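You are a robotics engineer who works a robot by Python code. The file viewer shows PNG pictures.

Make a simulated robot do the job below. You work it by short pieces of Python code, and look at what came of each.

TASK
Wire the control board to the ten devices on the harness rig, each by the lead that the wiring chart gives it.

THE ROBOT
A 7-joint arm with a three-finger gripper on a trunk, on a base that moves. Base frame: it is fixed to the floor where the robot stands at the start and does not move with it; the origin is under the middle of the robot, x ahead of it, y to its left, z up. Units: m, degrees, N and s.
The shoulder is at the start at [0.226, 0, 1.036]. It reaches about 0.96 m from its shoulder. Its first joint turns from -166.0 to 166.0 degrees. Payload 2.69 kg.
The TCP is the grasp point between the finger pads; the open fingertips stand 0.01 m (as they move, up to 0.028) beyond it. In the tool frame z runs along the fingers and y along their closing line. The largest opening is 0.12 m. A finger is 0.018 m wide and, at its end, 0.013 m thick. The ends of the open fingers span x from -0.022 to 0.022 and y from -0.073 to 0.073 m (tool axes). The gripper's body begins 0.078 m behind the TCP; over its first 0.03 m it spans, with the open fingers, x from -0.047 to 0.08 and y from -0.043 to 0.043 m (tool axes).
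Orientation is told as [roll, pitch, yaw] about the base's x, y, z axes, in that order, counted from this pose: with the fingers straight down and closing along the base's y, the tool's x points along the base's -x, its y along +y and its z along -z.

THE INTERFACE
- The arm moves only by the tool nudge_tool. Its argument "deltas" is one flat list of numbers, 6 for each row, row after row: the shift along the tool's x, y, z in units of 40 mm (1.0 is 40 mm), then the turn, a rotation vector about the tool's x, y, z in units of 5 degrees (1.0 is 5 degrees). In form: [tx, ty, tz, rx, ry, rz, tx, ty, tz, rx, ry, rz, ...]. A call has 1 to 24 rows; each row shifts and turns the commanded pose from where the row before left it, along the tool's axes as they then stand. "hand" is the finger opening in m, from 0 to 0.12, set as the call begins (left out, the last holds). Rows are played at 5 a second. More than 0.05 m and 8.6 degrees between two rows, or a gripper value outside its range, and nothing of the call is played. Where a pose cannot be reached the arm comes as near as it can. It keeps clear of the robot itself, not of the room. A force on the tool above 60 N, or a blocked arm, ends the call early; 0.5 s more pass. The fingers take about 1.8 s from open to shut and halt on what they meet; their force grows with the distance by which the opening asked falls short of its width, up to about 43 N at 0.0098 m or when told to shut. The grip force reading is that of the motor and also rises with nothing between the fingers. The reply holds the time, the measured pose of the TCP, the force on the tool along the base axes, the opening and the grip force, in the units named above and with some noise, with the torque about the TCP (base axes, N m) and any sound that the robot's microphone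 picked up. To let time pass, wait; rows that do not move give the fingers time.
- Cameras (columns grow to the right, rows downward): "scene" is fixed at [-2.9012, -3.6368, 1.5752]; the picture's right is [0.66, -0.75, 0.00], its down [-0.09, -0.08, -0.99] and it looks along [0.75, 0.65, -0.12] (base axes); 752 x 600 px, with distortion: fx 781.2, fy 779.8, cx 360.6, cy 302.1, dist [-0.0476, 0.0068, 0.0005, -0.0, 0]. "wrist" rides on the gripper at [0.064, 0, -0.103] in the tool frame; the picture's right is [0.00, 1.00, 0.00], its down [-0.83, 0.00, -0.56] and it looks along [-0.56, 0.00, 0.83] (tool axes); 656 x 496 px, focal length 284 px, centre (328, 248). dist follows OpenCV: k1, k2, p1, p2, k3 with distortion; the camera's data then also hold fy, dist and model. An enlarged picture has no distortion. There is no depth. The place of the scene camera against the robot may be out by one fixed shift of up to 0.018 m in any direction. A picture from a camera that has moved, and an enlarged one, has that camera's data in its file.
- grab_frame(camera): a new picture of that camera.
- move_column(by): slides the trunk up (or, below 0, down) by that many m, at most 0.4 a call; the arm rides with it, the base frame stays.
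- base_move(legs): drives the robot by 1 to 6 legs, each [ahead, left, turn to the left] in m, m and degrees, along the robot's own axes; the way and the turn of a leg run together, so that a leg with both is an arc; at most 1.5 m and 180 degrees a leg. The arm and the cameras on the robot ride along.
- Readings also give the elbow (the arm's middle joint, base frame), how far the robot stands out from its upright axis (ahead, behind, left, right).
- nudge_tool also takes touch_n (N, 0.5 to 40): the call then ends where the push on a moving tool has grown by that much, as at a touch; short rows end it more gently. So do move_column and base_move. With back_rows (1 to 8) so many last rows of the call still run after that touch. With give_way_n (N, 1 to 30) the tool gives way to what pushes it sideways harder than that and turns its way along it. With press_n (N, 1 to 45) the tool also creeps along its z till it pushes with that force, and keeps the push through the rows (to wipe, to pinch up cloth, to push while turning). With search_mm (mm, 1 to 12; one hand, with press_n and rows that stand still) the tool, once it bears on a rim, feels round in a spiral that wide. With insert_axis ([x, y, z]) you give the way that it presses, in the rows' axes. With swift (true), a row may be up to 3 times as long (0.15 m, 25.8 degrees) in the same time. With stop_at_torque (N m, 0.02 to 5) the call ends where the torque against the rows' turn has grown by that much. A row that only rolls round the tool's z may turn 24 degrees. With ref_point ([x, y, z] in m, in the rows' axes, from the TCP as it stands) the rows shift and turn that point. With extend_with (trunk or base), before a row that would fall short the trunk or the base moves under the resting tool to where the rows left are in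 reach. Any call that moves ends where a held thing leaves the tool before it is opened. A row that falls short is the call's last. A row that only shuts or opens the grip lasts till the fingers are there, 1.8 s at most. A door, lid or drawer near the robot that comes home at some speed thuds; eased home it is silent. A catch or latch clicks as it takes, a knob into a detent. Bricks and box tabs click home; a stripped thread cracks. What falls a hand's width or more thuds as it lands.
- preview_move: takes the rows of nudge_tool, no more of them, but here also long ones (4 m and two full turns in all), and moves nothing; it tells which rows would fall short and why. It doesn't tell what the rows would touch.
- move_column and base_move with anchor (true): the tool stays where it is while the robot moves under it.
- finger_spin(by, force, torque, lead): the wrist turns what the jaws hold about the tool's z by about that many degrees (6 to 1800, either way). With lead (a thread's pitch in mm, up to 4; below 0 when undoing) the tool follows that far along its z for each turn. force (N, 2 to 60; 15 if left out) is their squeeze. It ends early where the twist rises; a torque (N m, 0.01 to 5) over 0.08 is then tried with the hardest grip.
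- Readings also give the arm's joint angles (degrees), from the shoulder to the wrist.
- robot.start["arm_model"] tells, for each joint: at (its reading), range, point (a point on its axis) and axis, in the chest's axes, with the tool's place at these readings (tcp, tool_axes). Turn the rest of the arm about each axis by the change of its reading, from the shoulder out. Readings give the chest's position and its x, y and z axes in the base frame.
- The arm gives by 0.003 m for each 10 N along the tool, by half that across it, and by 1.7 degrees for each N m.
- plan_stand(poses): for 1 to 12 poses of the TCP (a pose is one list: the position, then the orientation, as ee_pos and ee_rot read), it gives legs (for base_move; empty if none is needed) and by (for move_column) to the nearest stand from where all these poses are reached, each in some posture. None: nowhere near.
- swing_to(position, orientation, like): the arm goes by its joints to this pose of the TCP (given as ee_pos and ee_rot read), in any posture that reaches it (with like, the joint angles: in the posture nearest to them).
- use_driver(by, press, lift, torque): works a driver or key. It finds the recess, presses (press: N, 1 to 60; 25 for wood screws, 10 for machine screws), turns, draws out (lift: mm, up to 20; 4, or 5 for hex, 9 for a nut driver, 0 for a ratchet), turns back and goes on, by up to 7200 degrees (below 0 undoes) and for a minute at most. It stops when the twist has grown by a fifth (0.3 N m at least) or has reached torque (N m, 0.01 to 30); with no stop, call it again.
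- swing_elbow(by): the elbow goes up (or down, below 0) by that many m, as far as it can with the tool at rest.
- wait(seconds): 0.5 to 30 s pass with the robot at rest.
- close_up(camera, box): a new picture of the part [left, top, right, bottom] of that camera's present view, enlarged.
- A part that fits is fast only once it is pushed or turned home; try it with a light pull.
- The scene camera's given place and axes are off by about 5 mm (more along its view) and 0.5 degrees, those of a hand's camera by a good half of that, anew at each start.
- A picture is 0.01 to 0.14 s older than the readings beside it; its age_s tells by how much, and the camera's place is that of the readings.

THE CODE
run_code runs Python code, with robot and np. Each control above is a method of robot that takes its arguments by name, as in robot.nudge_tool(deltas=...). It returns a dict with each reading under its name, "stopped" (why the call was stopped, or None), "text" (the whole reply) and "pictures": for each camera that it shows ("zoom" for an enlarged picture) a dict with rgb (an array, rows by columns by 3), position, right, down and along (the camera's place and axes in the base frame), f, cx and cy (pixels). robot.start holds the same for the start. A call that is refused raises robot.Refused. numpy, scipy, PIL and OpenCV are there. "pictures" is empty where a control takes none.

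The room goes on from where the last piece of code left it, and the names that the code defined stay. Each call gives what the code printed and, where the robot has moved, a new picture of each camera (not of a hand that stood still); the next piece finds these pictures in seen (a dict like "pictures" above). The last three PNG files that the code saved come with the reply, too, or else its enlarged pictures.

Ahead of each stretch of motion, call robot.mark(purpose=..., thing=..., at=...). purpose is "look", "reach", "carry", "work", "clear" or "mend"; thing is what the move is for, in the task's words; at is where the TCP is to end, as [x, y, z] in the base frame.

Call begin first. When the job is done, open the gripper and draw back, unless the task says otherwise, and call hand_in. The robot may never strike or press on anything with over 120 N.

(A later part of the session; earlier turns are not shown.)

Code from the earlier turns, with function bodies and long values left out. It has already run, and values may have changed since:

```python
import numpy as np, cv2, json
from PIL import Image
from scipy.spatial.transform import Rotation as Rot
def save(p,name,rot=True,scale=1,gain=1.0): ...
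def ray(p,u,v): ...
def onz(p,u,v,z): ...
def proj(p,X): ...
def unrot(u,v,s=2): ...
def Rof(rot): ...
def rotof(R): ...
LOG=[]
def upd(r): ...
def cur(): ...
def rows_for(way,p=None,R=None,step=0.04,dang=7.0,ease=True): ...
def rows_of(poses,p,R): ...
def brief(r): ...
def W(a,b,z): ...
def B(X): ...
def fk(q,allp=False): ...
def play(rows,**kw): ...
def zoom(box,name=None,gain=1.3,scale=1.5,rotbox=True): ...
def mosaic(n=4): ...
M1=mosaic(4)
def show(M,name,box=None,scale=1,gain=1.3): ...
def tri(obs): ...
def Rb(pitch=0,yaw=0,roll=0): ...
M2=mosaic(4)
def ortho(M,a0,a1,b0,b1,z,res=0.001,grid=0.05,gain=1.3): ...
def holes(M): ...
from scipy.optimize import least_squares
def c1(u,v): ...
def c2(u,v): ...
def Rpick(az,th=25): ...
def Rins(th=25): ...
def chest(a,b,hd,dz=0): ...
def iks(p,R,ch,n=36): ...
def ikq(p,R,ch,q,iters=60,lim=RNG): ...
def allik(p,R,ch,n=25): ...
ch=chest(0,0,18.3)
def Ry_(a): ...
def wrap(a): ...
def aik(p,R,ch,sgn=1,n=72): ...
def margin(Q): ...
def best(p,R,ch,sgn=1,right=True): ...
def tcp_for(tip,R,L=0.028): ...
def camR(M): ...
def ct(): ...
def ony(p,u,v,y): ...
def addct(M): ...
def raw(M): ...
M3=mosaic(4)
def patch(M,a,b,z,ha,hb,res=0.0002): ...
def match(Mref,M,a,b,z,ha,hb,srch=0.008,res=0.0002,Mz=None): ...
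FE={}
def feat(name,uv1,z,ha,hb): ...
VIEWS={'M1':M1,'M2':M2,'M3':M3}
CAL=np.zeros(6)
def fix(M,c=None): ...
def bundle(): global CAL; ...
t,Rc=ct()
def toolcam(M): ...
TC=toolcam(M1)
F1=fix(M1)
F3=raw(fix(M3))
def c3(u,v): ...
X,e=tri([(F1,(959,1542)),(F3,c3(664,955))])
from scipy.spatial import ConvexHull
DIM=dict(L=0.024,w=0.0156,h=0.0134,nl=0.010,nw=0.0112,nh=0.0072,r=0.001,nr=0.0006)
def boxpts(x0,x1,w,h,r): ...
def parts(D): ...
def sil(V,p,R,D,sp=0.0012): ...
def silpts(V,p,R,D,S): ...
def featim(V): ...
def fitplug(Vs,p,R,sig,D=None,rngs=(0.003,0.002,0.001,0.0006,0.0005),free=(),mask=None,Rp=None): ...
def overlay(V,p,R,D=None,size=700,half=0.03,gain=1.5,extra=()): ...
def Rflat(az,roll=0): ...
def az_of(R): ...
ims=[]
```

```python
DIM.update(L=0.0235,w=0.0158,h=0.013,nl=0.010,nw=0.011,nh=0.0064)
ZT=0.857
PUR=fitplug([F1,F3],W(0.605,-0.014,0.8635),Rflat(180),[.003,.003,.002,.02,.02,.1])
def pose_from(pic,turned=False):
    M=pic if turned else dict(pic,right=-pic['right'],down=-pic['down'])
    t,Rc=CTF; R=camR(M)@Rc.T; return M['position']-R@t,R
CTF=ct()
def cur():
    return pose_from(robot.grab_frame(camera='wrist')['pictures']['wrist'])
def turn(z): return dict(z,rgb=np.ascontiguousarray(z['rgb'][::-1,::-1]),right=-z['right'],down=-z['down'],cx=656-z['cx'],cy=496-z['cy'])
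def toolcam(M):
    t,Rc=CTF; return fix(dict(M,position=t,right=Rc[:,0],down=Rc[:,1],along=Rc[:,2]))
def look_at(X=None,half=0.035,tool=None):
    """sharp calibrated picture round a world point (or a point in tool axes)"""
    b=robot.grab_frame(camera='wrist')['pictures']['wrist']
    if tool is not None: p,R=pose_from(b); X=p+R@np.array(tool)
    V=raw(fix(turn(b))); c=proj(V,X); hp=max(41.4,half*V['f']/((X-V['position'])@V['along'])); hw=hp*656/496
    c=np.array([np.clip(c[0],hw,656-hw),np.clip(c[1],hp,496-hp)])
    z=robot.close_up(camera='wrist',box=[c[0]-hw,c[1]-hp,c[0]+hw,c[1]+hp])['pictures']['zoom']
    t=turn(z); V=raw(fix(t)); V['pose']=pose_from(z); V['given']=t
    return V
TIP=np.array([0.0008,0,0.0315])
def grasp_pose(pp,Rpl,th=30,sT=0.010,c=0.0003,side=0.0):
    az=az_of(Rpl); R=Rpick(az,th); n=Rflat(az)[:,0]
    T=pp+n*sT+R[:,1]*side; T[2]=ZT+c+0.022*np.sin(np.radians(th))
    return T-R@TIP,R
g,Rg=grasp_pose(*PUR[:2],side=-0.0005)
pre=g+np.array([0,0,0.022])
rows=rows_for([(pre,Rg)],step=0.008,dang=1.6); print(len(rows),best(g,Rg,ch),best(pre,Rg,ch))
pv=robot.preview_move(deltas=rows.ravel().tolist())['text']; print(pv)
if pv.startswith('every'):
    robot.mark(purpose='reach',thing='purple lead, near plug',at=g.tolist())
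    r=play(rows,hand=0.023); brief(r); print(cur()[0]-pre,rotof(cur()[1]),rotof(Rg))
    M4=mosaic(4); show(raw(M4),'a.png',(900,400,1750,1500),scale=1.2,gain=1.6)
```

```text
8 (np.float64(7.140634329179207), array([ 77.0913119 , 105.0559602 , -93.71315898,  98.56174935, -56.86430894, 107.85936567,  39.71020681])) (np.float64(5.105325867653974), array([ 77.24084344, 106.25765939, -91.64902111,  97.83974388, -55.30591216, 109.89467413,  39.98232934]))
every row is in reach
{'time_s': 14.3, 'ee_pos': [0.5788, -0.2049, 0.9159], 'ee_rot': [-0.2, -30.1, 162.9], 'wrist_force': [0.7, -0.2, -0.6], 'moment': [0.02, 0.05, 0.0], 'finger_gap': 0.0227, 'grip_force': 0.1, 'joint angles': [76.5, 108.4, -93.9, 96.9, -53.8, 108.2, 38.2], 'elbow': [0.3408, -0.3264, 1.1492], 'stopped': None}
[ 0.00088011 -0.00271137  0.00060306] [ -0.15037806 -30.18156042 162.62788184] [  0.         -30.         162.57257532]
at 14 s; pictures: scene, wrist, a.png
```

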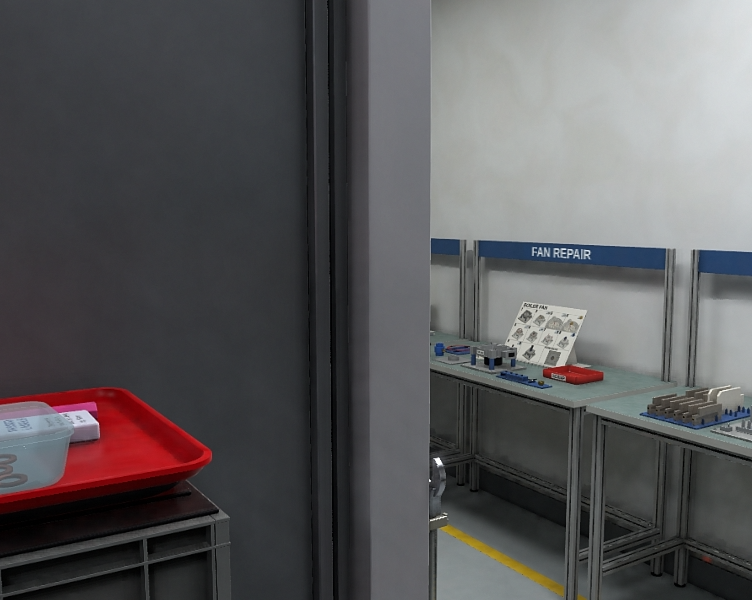

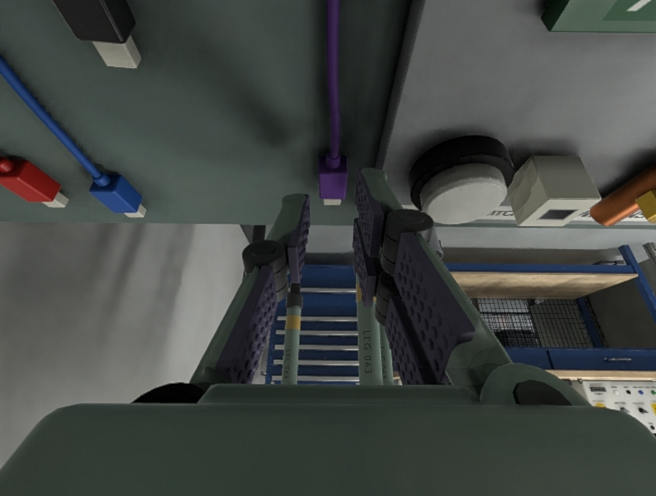

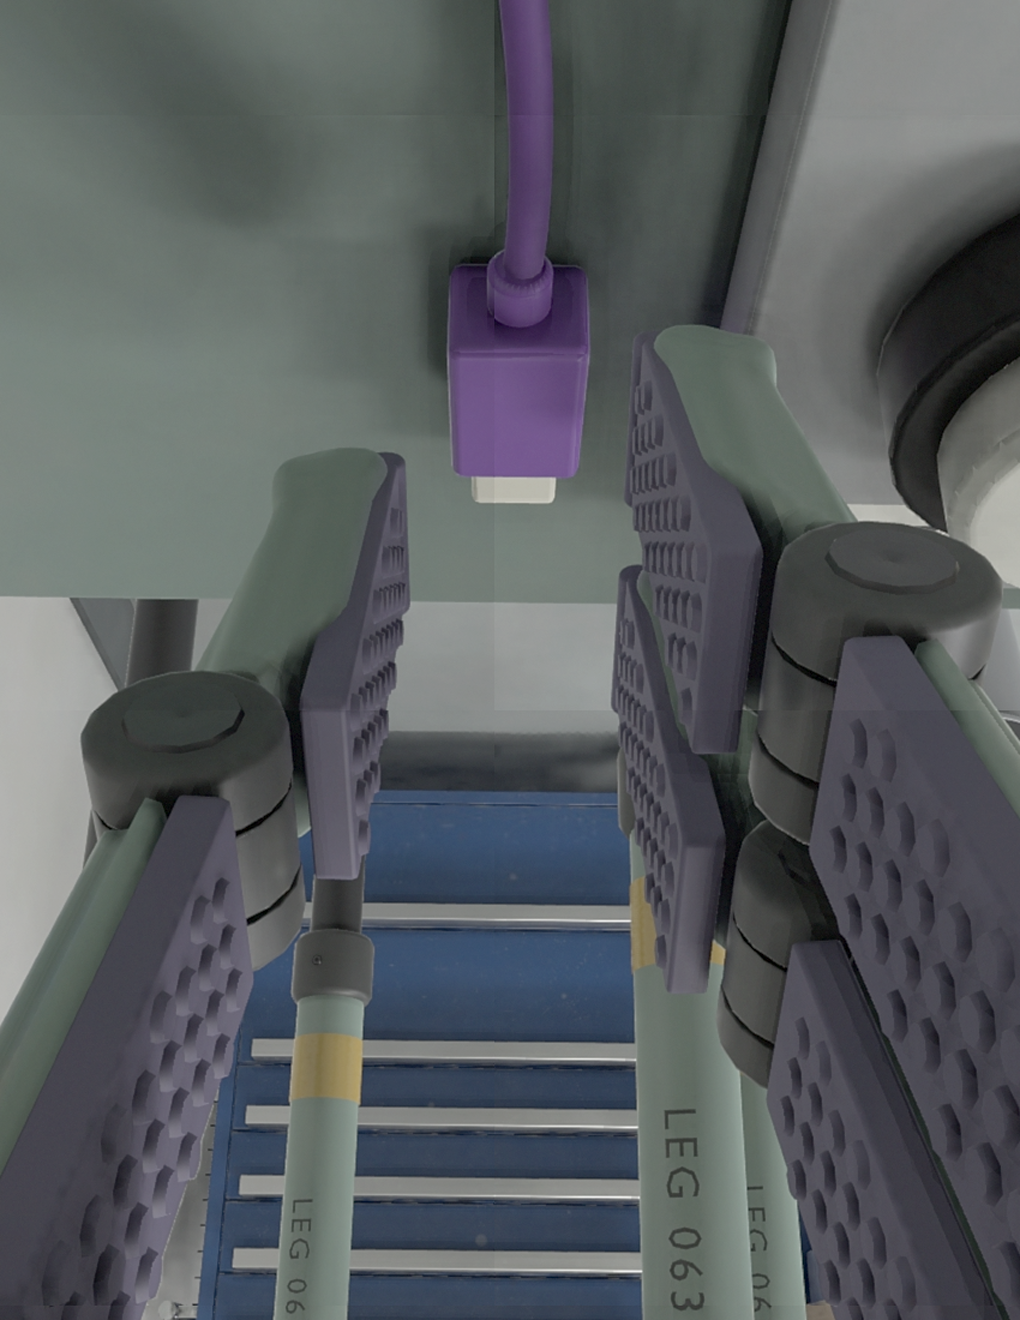

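```python
def onx(p,u,v,x):
    d=ray(p,u,v); return p['position']+d*(x-p['position'][0])/d[0]
TC4=raw(toolcam(M4))
def c4(u,v): return (900+u/1.2,400+v/1.2)
for nm,uv,x in [('A tip +x',(634,337),0.0227),('A tip -x',(625,502),0.005),('A outer',(772,338),0.0227),('B tip +x',(620,568),-0.0032),('B tip -x',(611,708),-0.0211),('S tip +x',(405,454),0.0101),('S tip -x',(410,612),-0.0078),('S outer',(277,462),0.0101),('S knuckle',(82,730),0.012),('A knuckle',(1001,592),0.025)]:
    print(nm,onx(TC4,*c4(*uv),x).round(4))
F4=raw(fix(M4))
p,R,D,inf=fitplug([F4],PUR[0],PUR[1],[.003,.003,.0002,.005,.005,.1]); print(B(p),az_of(R),inf['inl'],B(PUR[0]))
pc,Rc_=cur(); print('plug in tool',Rc_.T@(p-pc))
Image.fromarray(overlay(F4,p,R)).save('a.png')
```

```text
A tip +x [0.0227 0.0112 0.0319]
A tip -x [0.005  0.0114 0.0319]
A outer [0.0227 0.0248 0.032 ]
B tip +x [-0.0032  0.0114  0.0326]
B tip -x [-0.0211  0.0113  0.0319]
S tip +x [ 0.0101 -0.0117  0.0322]
S tip -x [-0.0078 -0.0116  0.0306]
S outer [ 0.0101 -0.0247  0.0299]
S knuckle [ 0.012  -0.0313 -0.0215]
A knuckle [ 0.025   0.0295 -0.0242]
[ 0.60196736 -0.01567114  0.86377704] -179.03820439052788 1.0 [ 0.60484546 -0.01378941  0.86372162]
plug in tool [0.0192413  0.00014211 0.05221001]
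at 14 s; pictures: a.png
```

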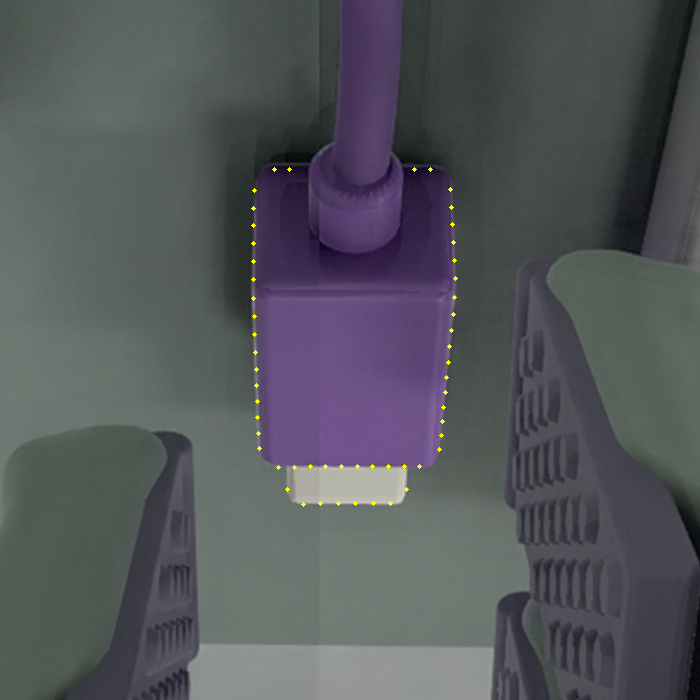

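```python
for r in LOG: 
    c=np.array(r['chest position']); t,R=fk(r['joint angles'])
    pw=r['pictures'].get('wrist')
    print(r['time_s'],'chest',c,'ee',r['ee_pos'],'fk+nomchest',(t+np.array([0.1265,-0.0006,1.036])).round(4),'cam->',None if pw is None else pose_from(pw)[0].round(4))
for M in (M1,M2,M3,M4): print(pose_from(M,True)[0].round(4))
for i in range(3): print(robot.grab_frame(camera='wrist')['pictures']['wrist']['position'])
print(LOG[-1]['text'])
for n,f in FE.items():
    uv,c=match(fix(M1),fix(M4),*f['X'],f.get('ha',0.006),f.get('hb',0.008))
    if c>0.8: print(n,c,(B(onz(fix(M4),*uv,f['X'][2]))-f['X']).round(4))
```

```text
3.4 chest [ 0.1266 -0.0005  1.0361] ee [0.5097, -0.3062, 1.1013] fk+nomchest [ 0.5089 -0.3075  1.1017] cam-> None
5.8 chest [ 0.1265 -0.0006  1.0359] ee [0.4304, -0.6079, 1.1486] fk+nomchest [ 0.4304 -0.608   1.148 ] cam-> None
12.4 chest [0.1245 0.0006 1.0363] ee [0.597, -0.2089, 0.9602] fk+nomchest [ 0.5984 -0.2106  0.9612] cam-> None
14.3 chest [0.1245 0.0006 1.0361] ee [0.5788, -0.2049, 0.9159] fk+nomchest [ 0.5791 -0.2051  0.9176] cam-> None
[ 0.5093 -0.3072  1.102 ]
[ 0.4302 -0.6066  1.1482]
[ 0.5961 -0.2097  0.9616]
[ 0.5758 -0.2068  0.9186]
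[ 0.6799 -0.2382  0.9742]
[ 0.6799 -0.2382  0.9742]
[ 0.6799 -0.2382  0.9742]
time_s: 14.3
ee_pos: [0.5788, -0.2049, 0.9159]
ee_rot: [-0.2, -30.1, 162.9]
wrist_force: [0.7, -0.2, -0.6]
moment: [0.02, 0.05, 0.0]
finger_gap: 0.0227
grip_force: 0.1
joint angles: [76.5, 108.4, -93.9, 96.9, -53.8, 108.2, 38.2]
elbow: [0.3408, -0.3264, 1.1492]
joints allow a turn about the tool's z of: [50.0, -210.0]
trunk travel left (down, up): [-0.613, 0.001]
robot x, y, heading: [0.0001, -0.0006, -0.1]
stands out: [0.749, 0.306, 0.306, 0.396]
chest position: [0.1245, 0.0006, 1.0361]
chest axes: [[1.0, 0.0, -0.0002], [0.0, 1.0, 0.0], [0.0002, 0.0, 1.0]]
SOR 1.0 [ 0.0062 -0.0078  0.    ]
hPRESSURE SWITCH 0.98591614 [0.0043 0.0042 0.    ]
at 14 s; pictures: none, as the robot has not moved
```

```python
print(M4['position'],M3['position'])
print(seen['wrist']['position'])
for M,r in zip((M1,M2,M3,M4),LOG):
    p=np.array(r['ee_pos']); R=Rof(r['ee_rot']); t,Rk=fk(r['joint angles']); t=t+np.array(r['chest position'])
    print('ee',(R.T@(M['position']-p)).round(4),np.degrees(Rot.from_matrix(CTF[1].T@R.T@camR(M)).as_rotvec()).round(2),'fk',(Rk.T@(M['position']-t)).round(4),np.degrees(Rot.from_matrix(CTF[1].T@Rk.T@camR(M)).as_rotvec()).round(2))
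for cal in (CAL,np.zeros(6)):
  for M in (M3,M4):
    p,R,D,inf=fitplug([raw(fix(M,cal))],PUR[0],PUR[1],[.003,.003,.003,.005,.005,.1]); print(B(p).round(4),az_of(R),inf['inl'])
Image.fromarray(np.hstack([ortho(fix(M),0.52,0.72,-0.2,0.2,0.871,0.0005,0.02) for M in (M3,M4)])).save('a.png')
```

```text
[ 0.6799 -0.2382  0.9742] [ 0.6865 -0.238   1.0387]
[ 0.6799 -0.2382  0.9742]
ee [ 0.0663 -0.0024 -0.1034] [ 0.07  0.02 -0.07] fk [ 0.0661 -0.001  -0.1028] [ 0.15  0.05 -0.1 ]
ee [ 0.0668 -0.0004 -0.1027] [-0.02 -0.1   0.05] fk [ 0.0664 -0.0003 -0.1034] [-0.07 -0.06  0.07]
ee [ 0.0651 -0.0001 -0.1039] [-0.    0.08  0.07] fk [ 0.066  -0.001  -0.1027] [ 0.07 -0.04 -0.06]
ee [ 0.0628  0.0017 -0.1038] [0.08 0.2  0.15] fk [ 0.0654  0.0019 -0.1032] [0.1  0.04 0.08]
[ 0.6058 -0.0137  0.8648] -179.0350357643805 0.9384615384615385
[ 0.6028 -0.0156  0.8644] -179.08724630334962 0.9629629629629629
[ 0.6058 -0.0151  0.8675] -179.2155273178862 0.9538461538461539
[ 0.6066 -0.0169  0.8651] -178.6234574948101 0.85
at 14 s; pictures: a.png
```

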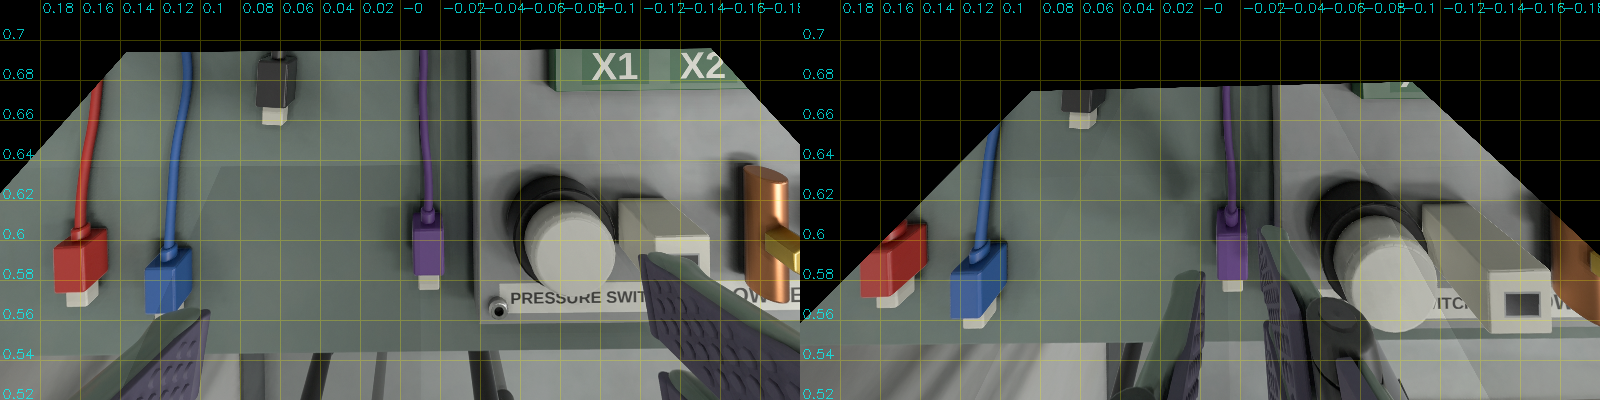

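```python
# mounting tied to the fingers: tips 0.028 beyond the TCP, fingers symmetric
MNT=(np.array([0.0654,-0.0028,-0.1039]),CTF[1]@Rot.from_rotvec(CAL[3:]).as_matrix())
CAL[:3]=CTF[1].T@(MNT[0]-CTF[0])
TIP=np.array([0,0,0.028]); ZT=0.8605; ZS=0.901
for n,f in FE.items():
    if len(f['obs'])>1: f['X']=B(tri([(fix(VIEWS[k]),uv) for k,uv in f['obs'].items() if k!='M3'])[0]) if 'M2' in f['obs'] else f['X']
print({n:f['X'].round(4).tolist() for n,f in FE.items() if n in('hX1','hX10','hPUMP','hFAN','hFLOW SENSOR','hOVERHEAT STAT','PUMP')})
V=look_at(W(0.59,-0.015,0.867),0.03)
p,R,D,inf=fitplug([V],W(0.6045,-0.0157,0.867),PUR[1],[.003,.003,.003,.005,.005,.1]); print(B(p).round(4),az_of(R),inf['inl'])
Image.fromarray(overlay(V,p,R)).save('a.png')
def grasp_pose(pp,Rpl,th=30,sT=0.010,c=0.0003,side=0.0):
    az=az_of(Rpl); R=Rpick(az,th); n=Rflat(az)[:,0]
    T=pp+n*sT+R[:,1]*side; T[2]=pp[2]-DIM['h']/2+c+0.022*np.sin(np.radians(th))
    return T-R@TIP,R
g,Rg=grasp_pose(p,R,side=-0.0012,c=0)
pc,Rc_=V['pose']; print(B(g-pc))
rows=rows_for([(g+[0,0,0.010],Rg,0.004),(g+[0,0,0.002],Rg,0.003),(g-[0,0,0.003],Rg,0.0006)],pc,Rc_); print(len(rows))
r=play(rows,touch_n=2.0); print(r['text'])
V2=look_at(W(0.59,-0.015,0.867),0.03)
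p2,R2,D,inf=fitplug([V2],p,R,[.003,.003,.003,.005,.005,.1]); pc,Rc_=V2['pose']; print(B(p2).round(4),az_of(R2),inf['inl'],'left',B(grasp_pose(p2,R2,c=0)[0]-pc))
Image.fromarray(overlay(V2,p2,R2)).save('b.png')
```

```text
{'PUMP': [0.7877, -0.0921, 0.8756], 'hX1': [0.7164, -0.1021, 0.9014], 'hX10': [0.7227, -0.4782, 0.9006], 'hPUMP': [0.8239, -0.1174, 0.9014], 'hFAN': [0.8273, -0.3122, 0.9006], 'hFLOW SENSOR': [0.6111, -0.2179, 0.901], 'hOVERHEAT STAT': [0.6143, -0.4132, 0.9006]}
[ 0.6037 -0.0156  0.8678] -179.17720604699787 1.0
[-0.00387799  0.0011324  -0.02201404]
16
time_s: 16.7
ee_pos: [0.5735, -0.2017, 0.8957]
ee_rot: [-0.2, -30.0, 162.8]
wrist_force: [0.9, -0.4, 1.0]
moment: [-0.05, -0.03, 0.01]
finger_gap: 0.0227
grip_force: 0.2
joint angles: [76.9, 107.0, -95.3, 98.7, -55.3, 106.2, 38.8]
elbow: [0.3401, -0.3293, 1.1337]
joints allow a turn about the tool's z of: [60.0, -210.0]
trunk travel left (down, up): [-0.612, 0.001]
robot x, y, heading: [0.0001, -0.0006, -0.1]
stands out: [0.745, 0.306, 0.306, 0.399]
chest position: [0.1243, 0.0006, 1.0362]
chest axes: [[1.0, 0.0, 0.0001], [0.0, 1.0, 0.0], [-0.0001, 0.0, 1.0]]
stopped in row 10: the force on the tool changed by as much as was asked; the commanded pose now lies on the row's line, as far along as the tool got
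[ 0.6034 -0.0149  0.8679] -179.29422145224152 1.0 left [ 0.0006554  -0.00137633 -0.00087545]
at 17 s; pictures: scene, wrist, a.png, b.png
```

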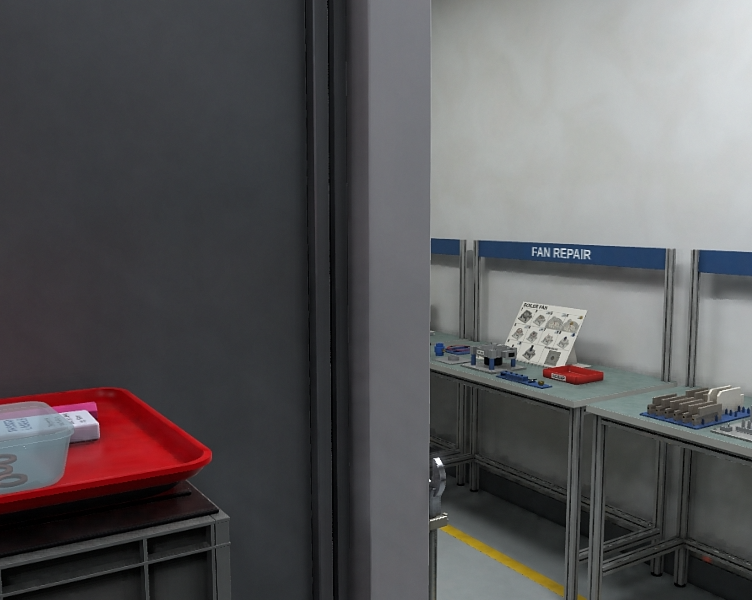

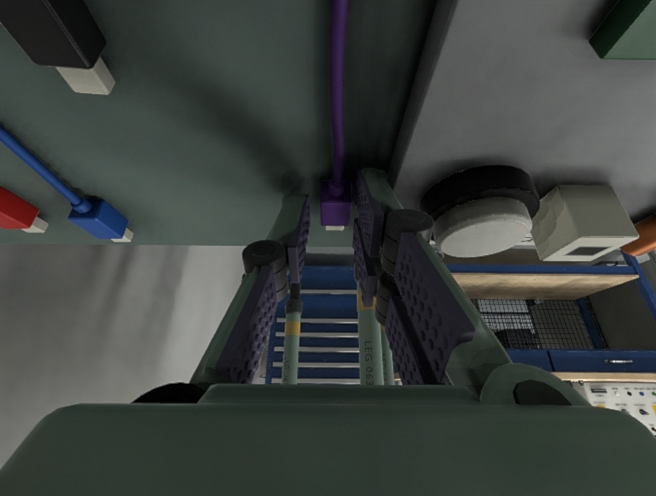

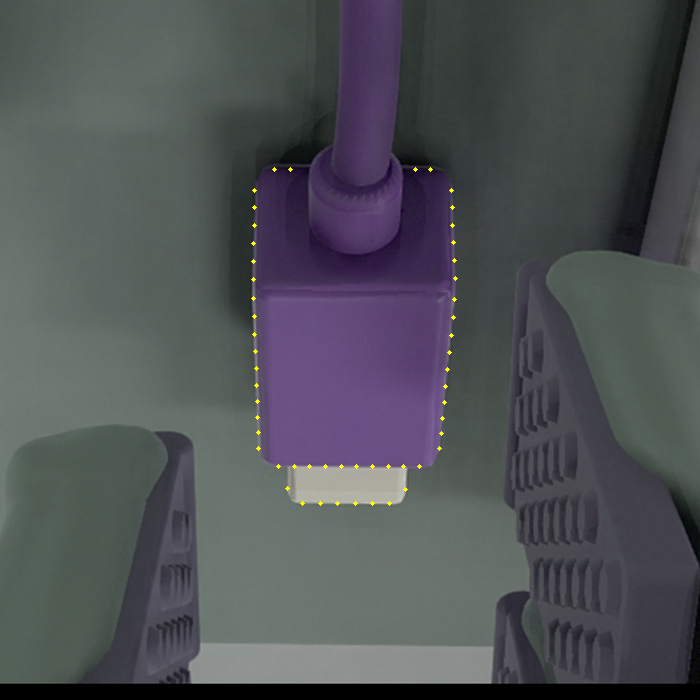

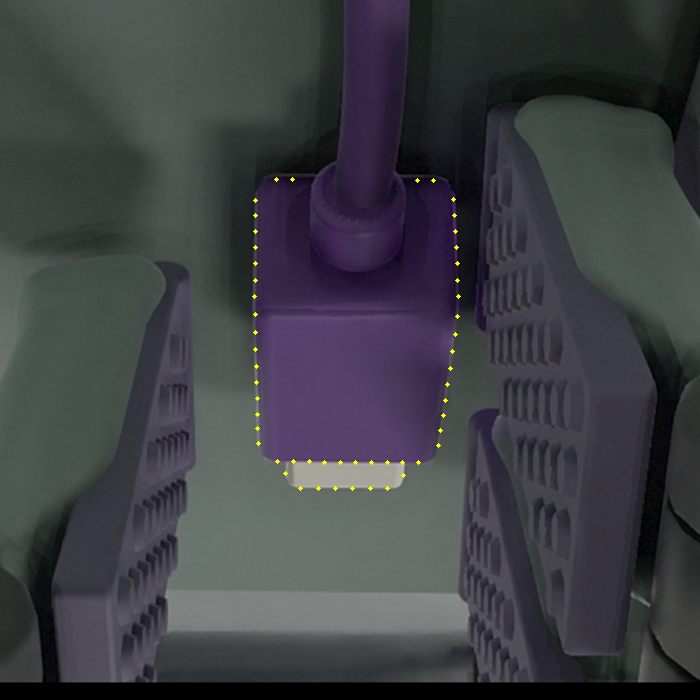

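```python
r=play(np.zeros((3,6)),hand=0.009); print(r['text'])
V3=look_at(tool=[0.005,0,0.025],half=0.03)
p3,R3,D,inf=fitplug([V3],p2,R2,[.003,.003,.003,.1,.1,.1]); pc,Rc_=V3['pose']
def inhand(p,R,V):
    pc,Rc=V['pose']; return Rc.T@(p-pc),Rc.T@R
def desc(ph,Rh):
    n=Rh[:,0]; return dict(pos=(ph*1000).round(1).tolist(),theta=round(np.degrees(np.arctan2(n[2],-n[0])),1),yaw=round(np.degrees(np.arcsin(n[1])),1),roll=round(np.degrees(np.arcsin(Rh[1,2])),1))
print(desc(*inhand(p2,R2,V2)),desc(*inhand(p3,R3,V3)),inf['inl'])
Image.fromarray(overlay(V3,p3,R3,size=1000,gain=2)).save('a.png')
```

```text
time_s: 17.9
ee_pos: [0.5735, -0.2016, 0.8956]
ee_rot: [-0.1, -30.0, 162.8]
wrist_force: [0.7, -0.4, -0.5]
mean force: [0.05, -0.07, 0.2]
moment: [0.0, 0.02, 0.02]
finger_gap: 0.0158
grip_force: 25.5
joint angles: [76.9, 107.0, -95.3, 98.7, -55.3, 106.2, 38.8]
elbow: [0.3401, -0.3293, 1.1337]
joints allow a turn about the tool's z of: [60.0, -210.0]
trunk travel left (down, up): [-0.612, 0.001]
robot x, y, heading: [0.0001, -0.0006, -0.1]
stands out: [0.745, 0.306, 0.306, 0.399]
chest position: [0.1244, 0.0006, 1.0361]
chest axes: [[1.0, 0.0, 0.0], [0.0, 1.0, 0.0], [0.0, 0.0, 1.0]]
{'pos': [11.9, 1.4, 27.3], 'theta': np.float64(29.8), 'yaw': np.float64(-0.2), 'roll': np.float64(0.5)} {'pos': [11.9, -0.3, 26.7], 'theta': np.float64(30.2), 'yaw': np.float64(0.4), 'roll': np.float64(-0.4)} 0.9607843137254902
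at 18 s; pictures: scene, wrist, a.png
```

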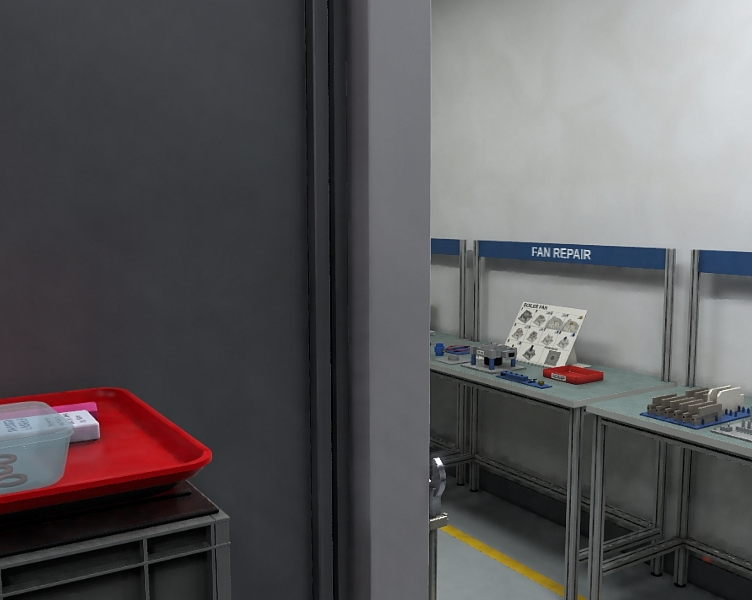

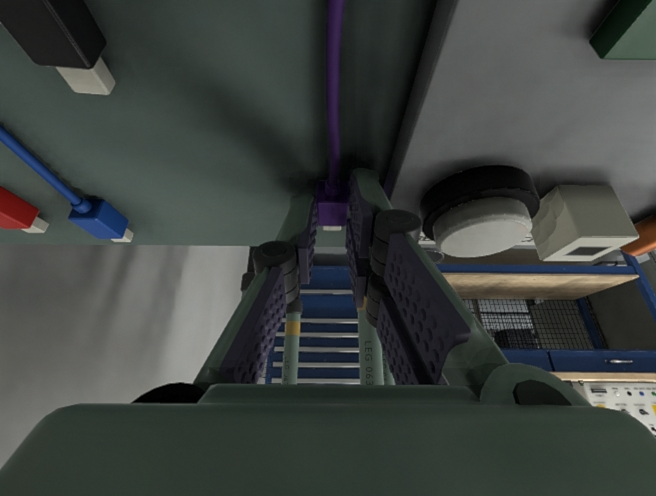

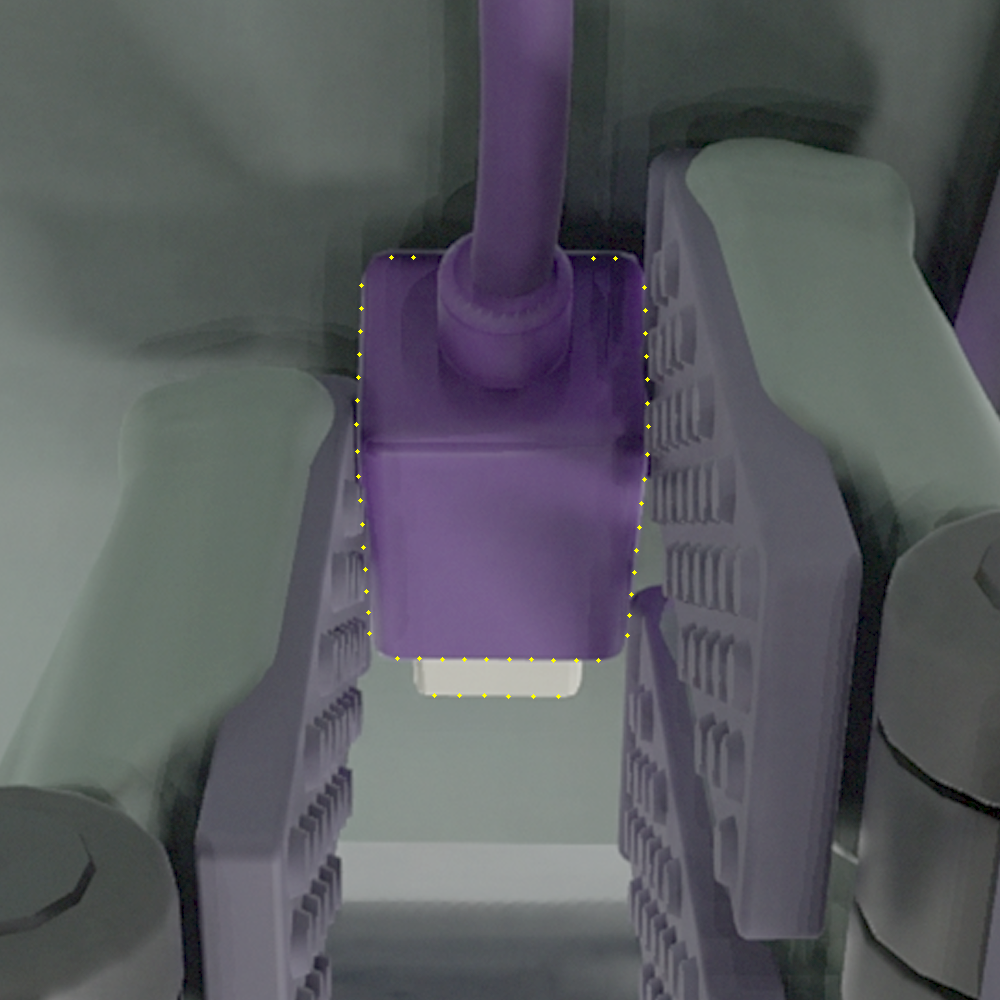

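```python
from scipy.interpolate import PchipInterpolator, CubicSpline
def Rz_(az,pitch,roll=0): return Rof([roll,pitch,az-18.3])
def tp(a,b,z,az,pitch):
    R=Rz_(az,pitch); return W(a,b,z)-R@TIP,R
def state(p=None,R=None,azref=180):
    if p is None: p,R=cur()
    e=rotof(R); az=e[2]+18.3; az=azref+wrap(az-azref)
    return np.r_[B(p+R@TIP),az,e[1]]
def path(keys,v=0.035,w=7.0,start=None,ramp=3,azref=None):
    """smooth rows through keys (tip a, b, z, az, pitch), easing in and out"""
    p,R=start or cur(); k0=state(p,R,keys[0][3] if azref is None else azref); Kk=np.array([k0]+[list(k) for k in keys],float)
    sc=np.array([1/v]*3+[1/w]*2); d=np.r_[0,np.cumsum(np.maximum(np.linalg.norm(np.diff(Kk[:,:3],axis=0),axis=1)/v,np.linalg.norm(np.diff(Kk[:,3:],axis=0),axis=1)/w)+1e-6)]
    f=PchipInterpolator(d,Kk); u=np.linspace(0,d[-1],600); P=f(u); dP=np.diff(P,axis=0)
    L=np.r_[0,np.cumsum(np.maximum(np.linalg.norm(dP[:,:3],axis=1)/v,np.linalg.norm(dP[:,3:],axis=1)/w)+1e-9)]
    n=int(np.ceil(L[-1]+ramp-1)); n=max(n,2); i=np.arange(n)
    sp=np.minimum(1,np.minimum(i+1,n-i)/max(ramp,1)); sv=np.cumsum(sp)/sp.sum()*L[-1]
    poses=[tp(*f(np.interp(x,L,u))) for x in sv]
    return rows_of(poses,p,R),poses
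def pv(rows):
    rows=np.asarray(rows)
    if len(rows)>24:
        k=int(np.ceil(len(rows)/24)); out=[]
        for i in range(0,len(rows),k):
            p=np.zeros(3); R=np.eye(3)
            for r_ in rows[i:i+k]: p=p+R@r_[:3]; R=R@Rot.from_rotvec(np.radians(5*r_[3:])).as_matrix()
            out.append(np.r_[p,np.degrees(Rot.from_matrix(R).as_rotvec())/5])
        rows=np.array(out)
    return robot.preview_move(deltas=rows.ravel().tolist())['text']
def go(keys,purpose=None,thing=None,v=0.035,w=7.0,ramp=3,azref=None,**kw):
    rows,poses=path(keys,v,w,ramp=ramp,azref=azref); t=pv(rows)
    if not t.startswith('every'): print('NOT RUN',len(rows),t); return None
    if purpose: robot.mark(purpose=purpose,thing=thing,at=poses[-1][0].round(4).tolist())
    r=play(rows,**kw); print(len(rows),'rows; t',r['time_s'],'tip',state(azref=keys[-1][3]).round(4),'F',r['wrist_force'],'gap',r['finger_gap'],r['grip_force'],'q',r['joint angles'],r['stopped'] or '',[l for l in r['text'].split('\n') if 'sound' in l or 'short' in l or 'heard' in l]); return r
def snap(name='a.png',n=2,gain=1.4):
    M=mosaic(n); V=raw(fix(M)); V['pose']=pose_from(M,True); V['given']=M; show(V,name,gain=gain,scale=2/n); return V
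print(state())
r=go([(0.598,-0.013,0.90,180.8,-27),(0.64,-0.005,1.03,180.8,0),(0.74,0.0,1.17,180.8,35)],'carry','purple lead, first plug to DIVERTER')
if r: S5=snap(n=4)
```

```text
[  0.59275153  -0.01355829   0.87327847 181.01480378 -29.94780932]
12 rows; t 20.7 tip [  0.738   -0.0003   1.1671 180.7009  35.3176] F [-0.1, -0.2, 0.2] gap 0.0158 26.0 q [84.0, 111.5, -52.1, 100.2, -84.1, 94.8, 41.8]  []
at 21 s; pictures: scene, wrist, a.png
```

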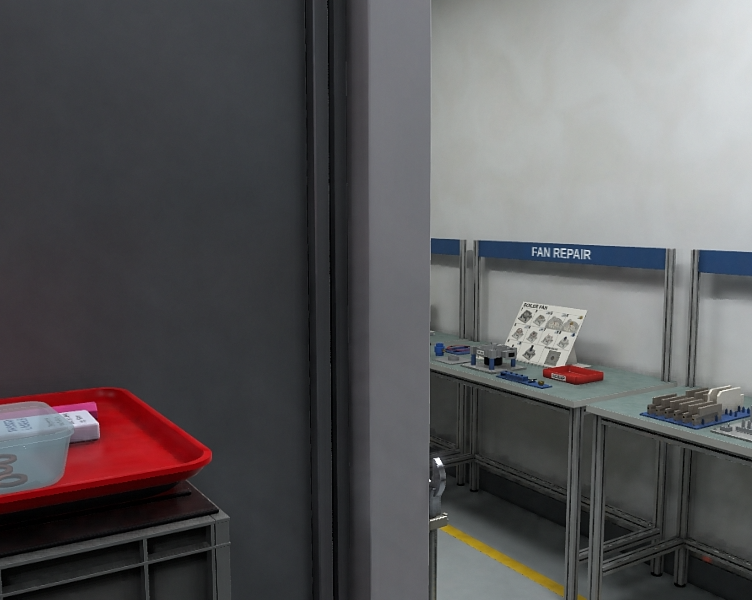

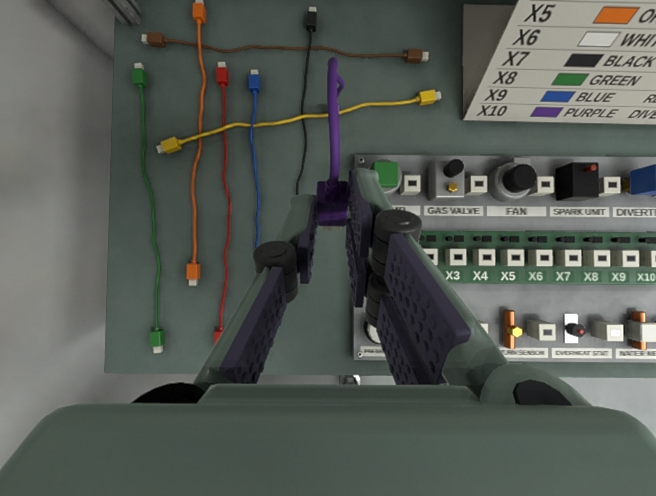

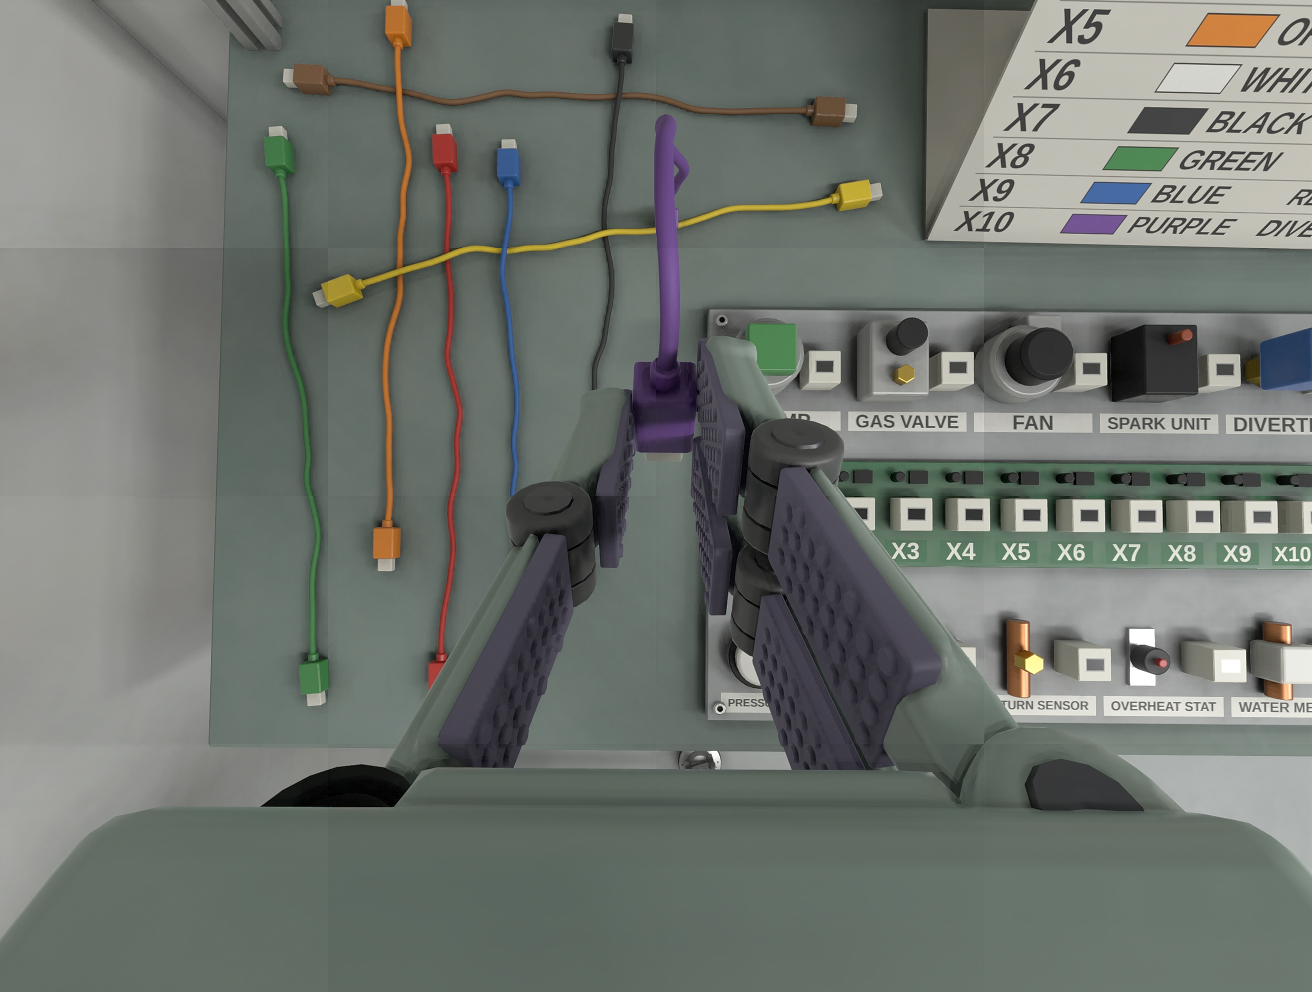

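```python
V=look_at(W(0.97,0.0,0.87),0.08); show(V,'a.png',scale=1.6,gain=1.5)
Image.fromarray(ortho(S5,0.5,1.2,-0.35,0.4,0.866,0.0007)).save('b.png')
def held(prev=None,name=None):
    V=look_at(tool=[0.004,0,0.028],half=0.028); pc,Rc=V['pose']; ph,Rh=prev or HP
    p,R,D,inf=fitplug([V],pc+Rc@ph,Rc@Rh,[.003,.0005,.003,.03,.15,.03],rngs=(0.002,0.001,0.0006,0.0005))
    if name: Image.fromarray(overlay(V,p,R,size=700,gain=1.8)).save(name)
    h=inhand(p,R,V); print('in hand',desc(*h),round(inf['inl'],2)); return h
HP=inhand(p3,R3,V3); HP=held(name='c.png')
```

```text
in hand {'pos': [12.0, -0.3, 27.3], 'theta': np.float64(29.3), 'yaw': np.float64(0.3), 'roll': np.float64(-1.0)} 0.98
at 21 s; pictures: a.png, b.png, c.png
```

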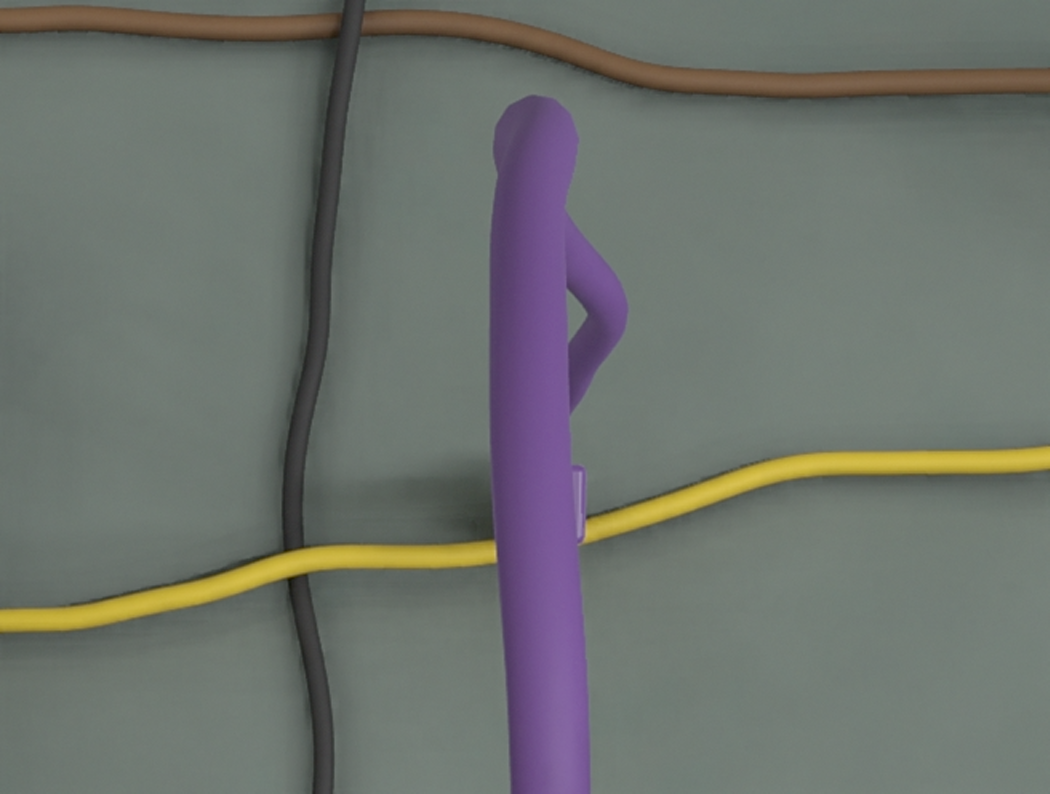

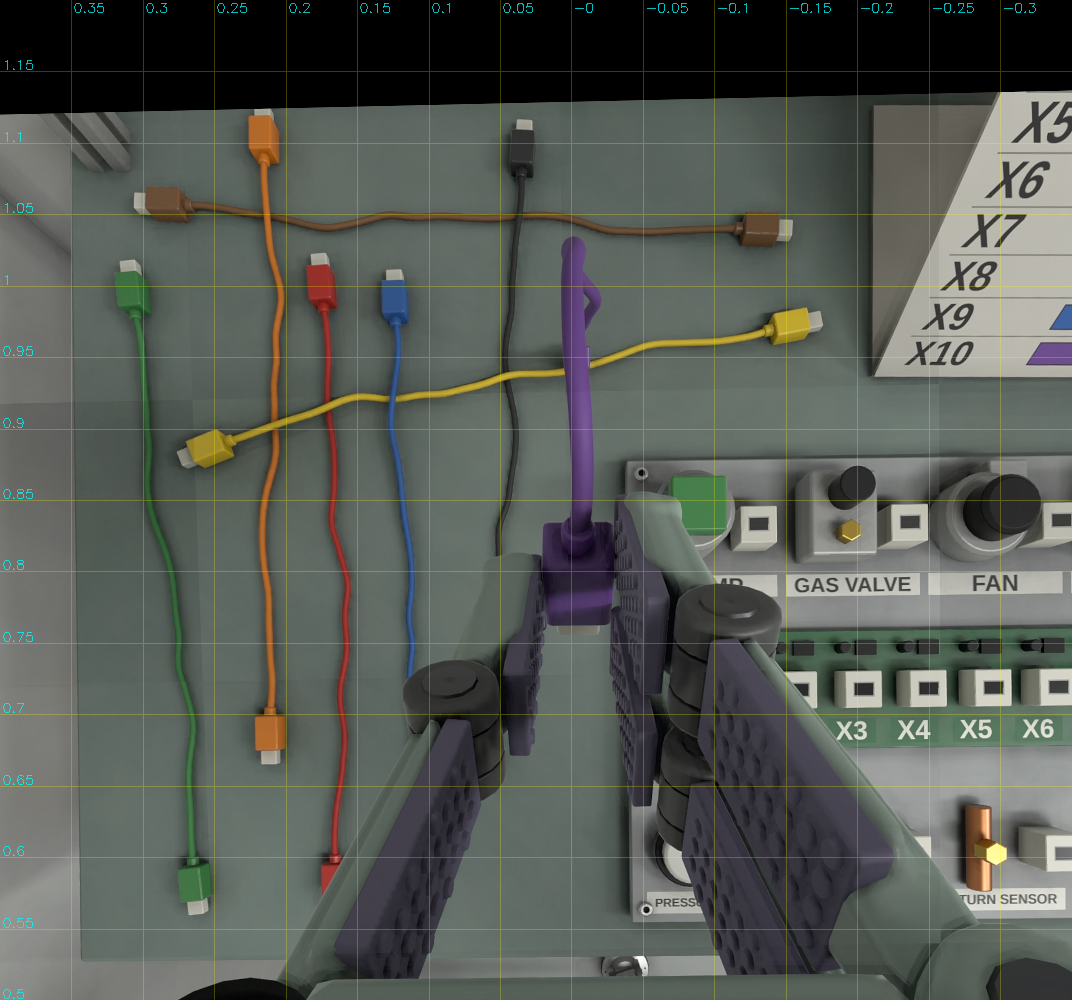

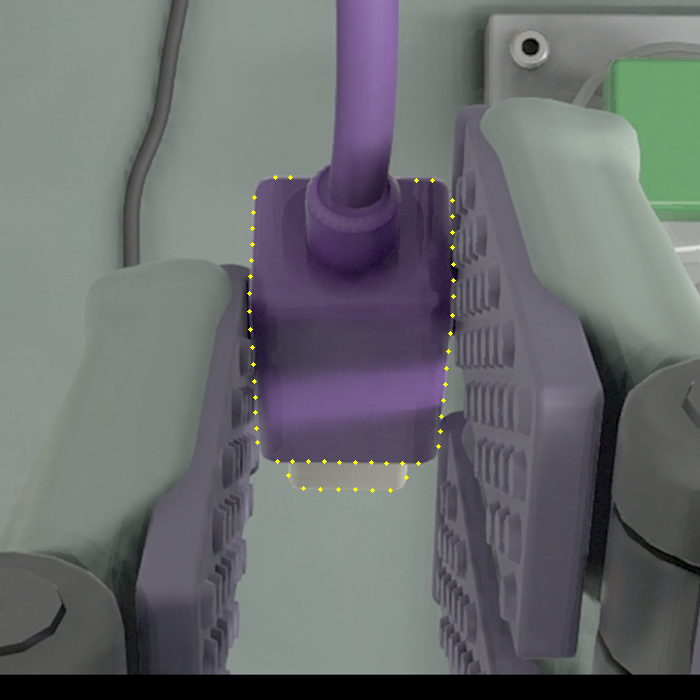

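```python
Image.fromarray(np.hstack([ortho(fix(M),-1.5,0.7,-1.3,0.6,0.0,0.003,0.25) for M in (M3,M4)])).save('b.png')
r=go([(0.71,-0.06,1.24,180.8,55),(0.69,-0.2,1.27,180.8,60)],'carry','purple lead, first plug to DIVERTER',v=0.025)
if r: S6=snap(n=4)
```

```text
12 rows; t 23.9 tip [  0.6892  -0.1995   1.2714 180.8394  60.0598] F [-0.5, 0.4, -0.5] gap 0.0158 25.9 q [103.3, 97.3, -34.5, 99.7, -90.8, 85.8, 18.1]  []
at 28 s; pictures: scene, wrist, b.png, a.png
```

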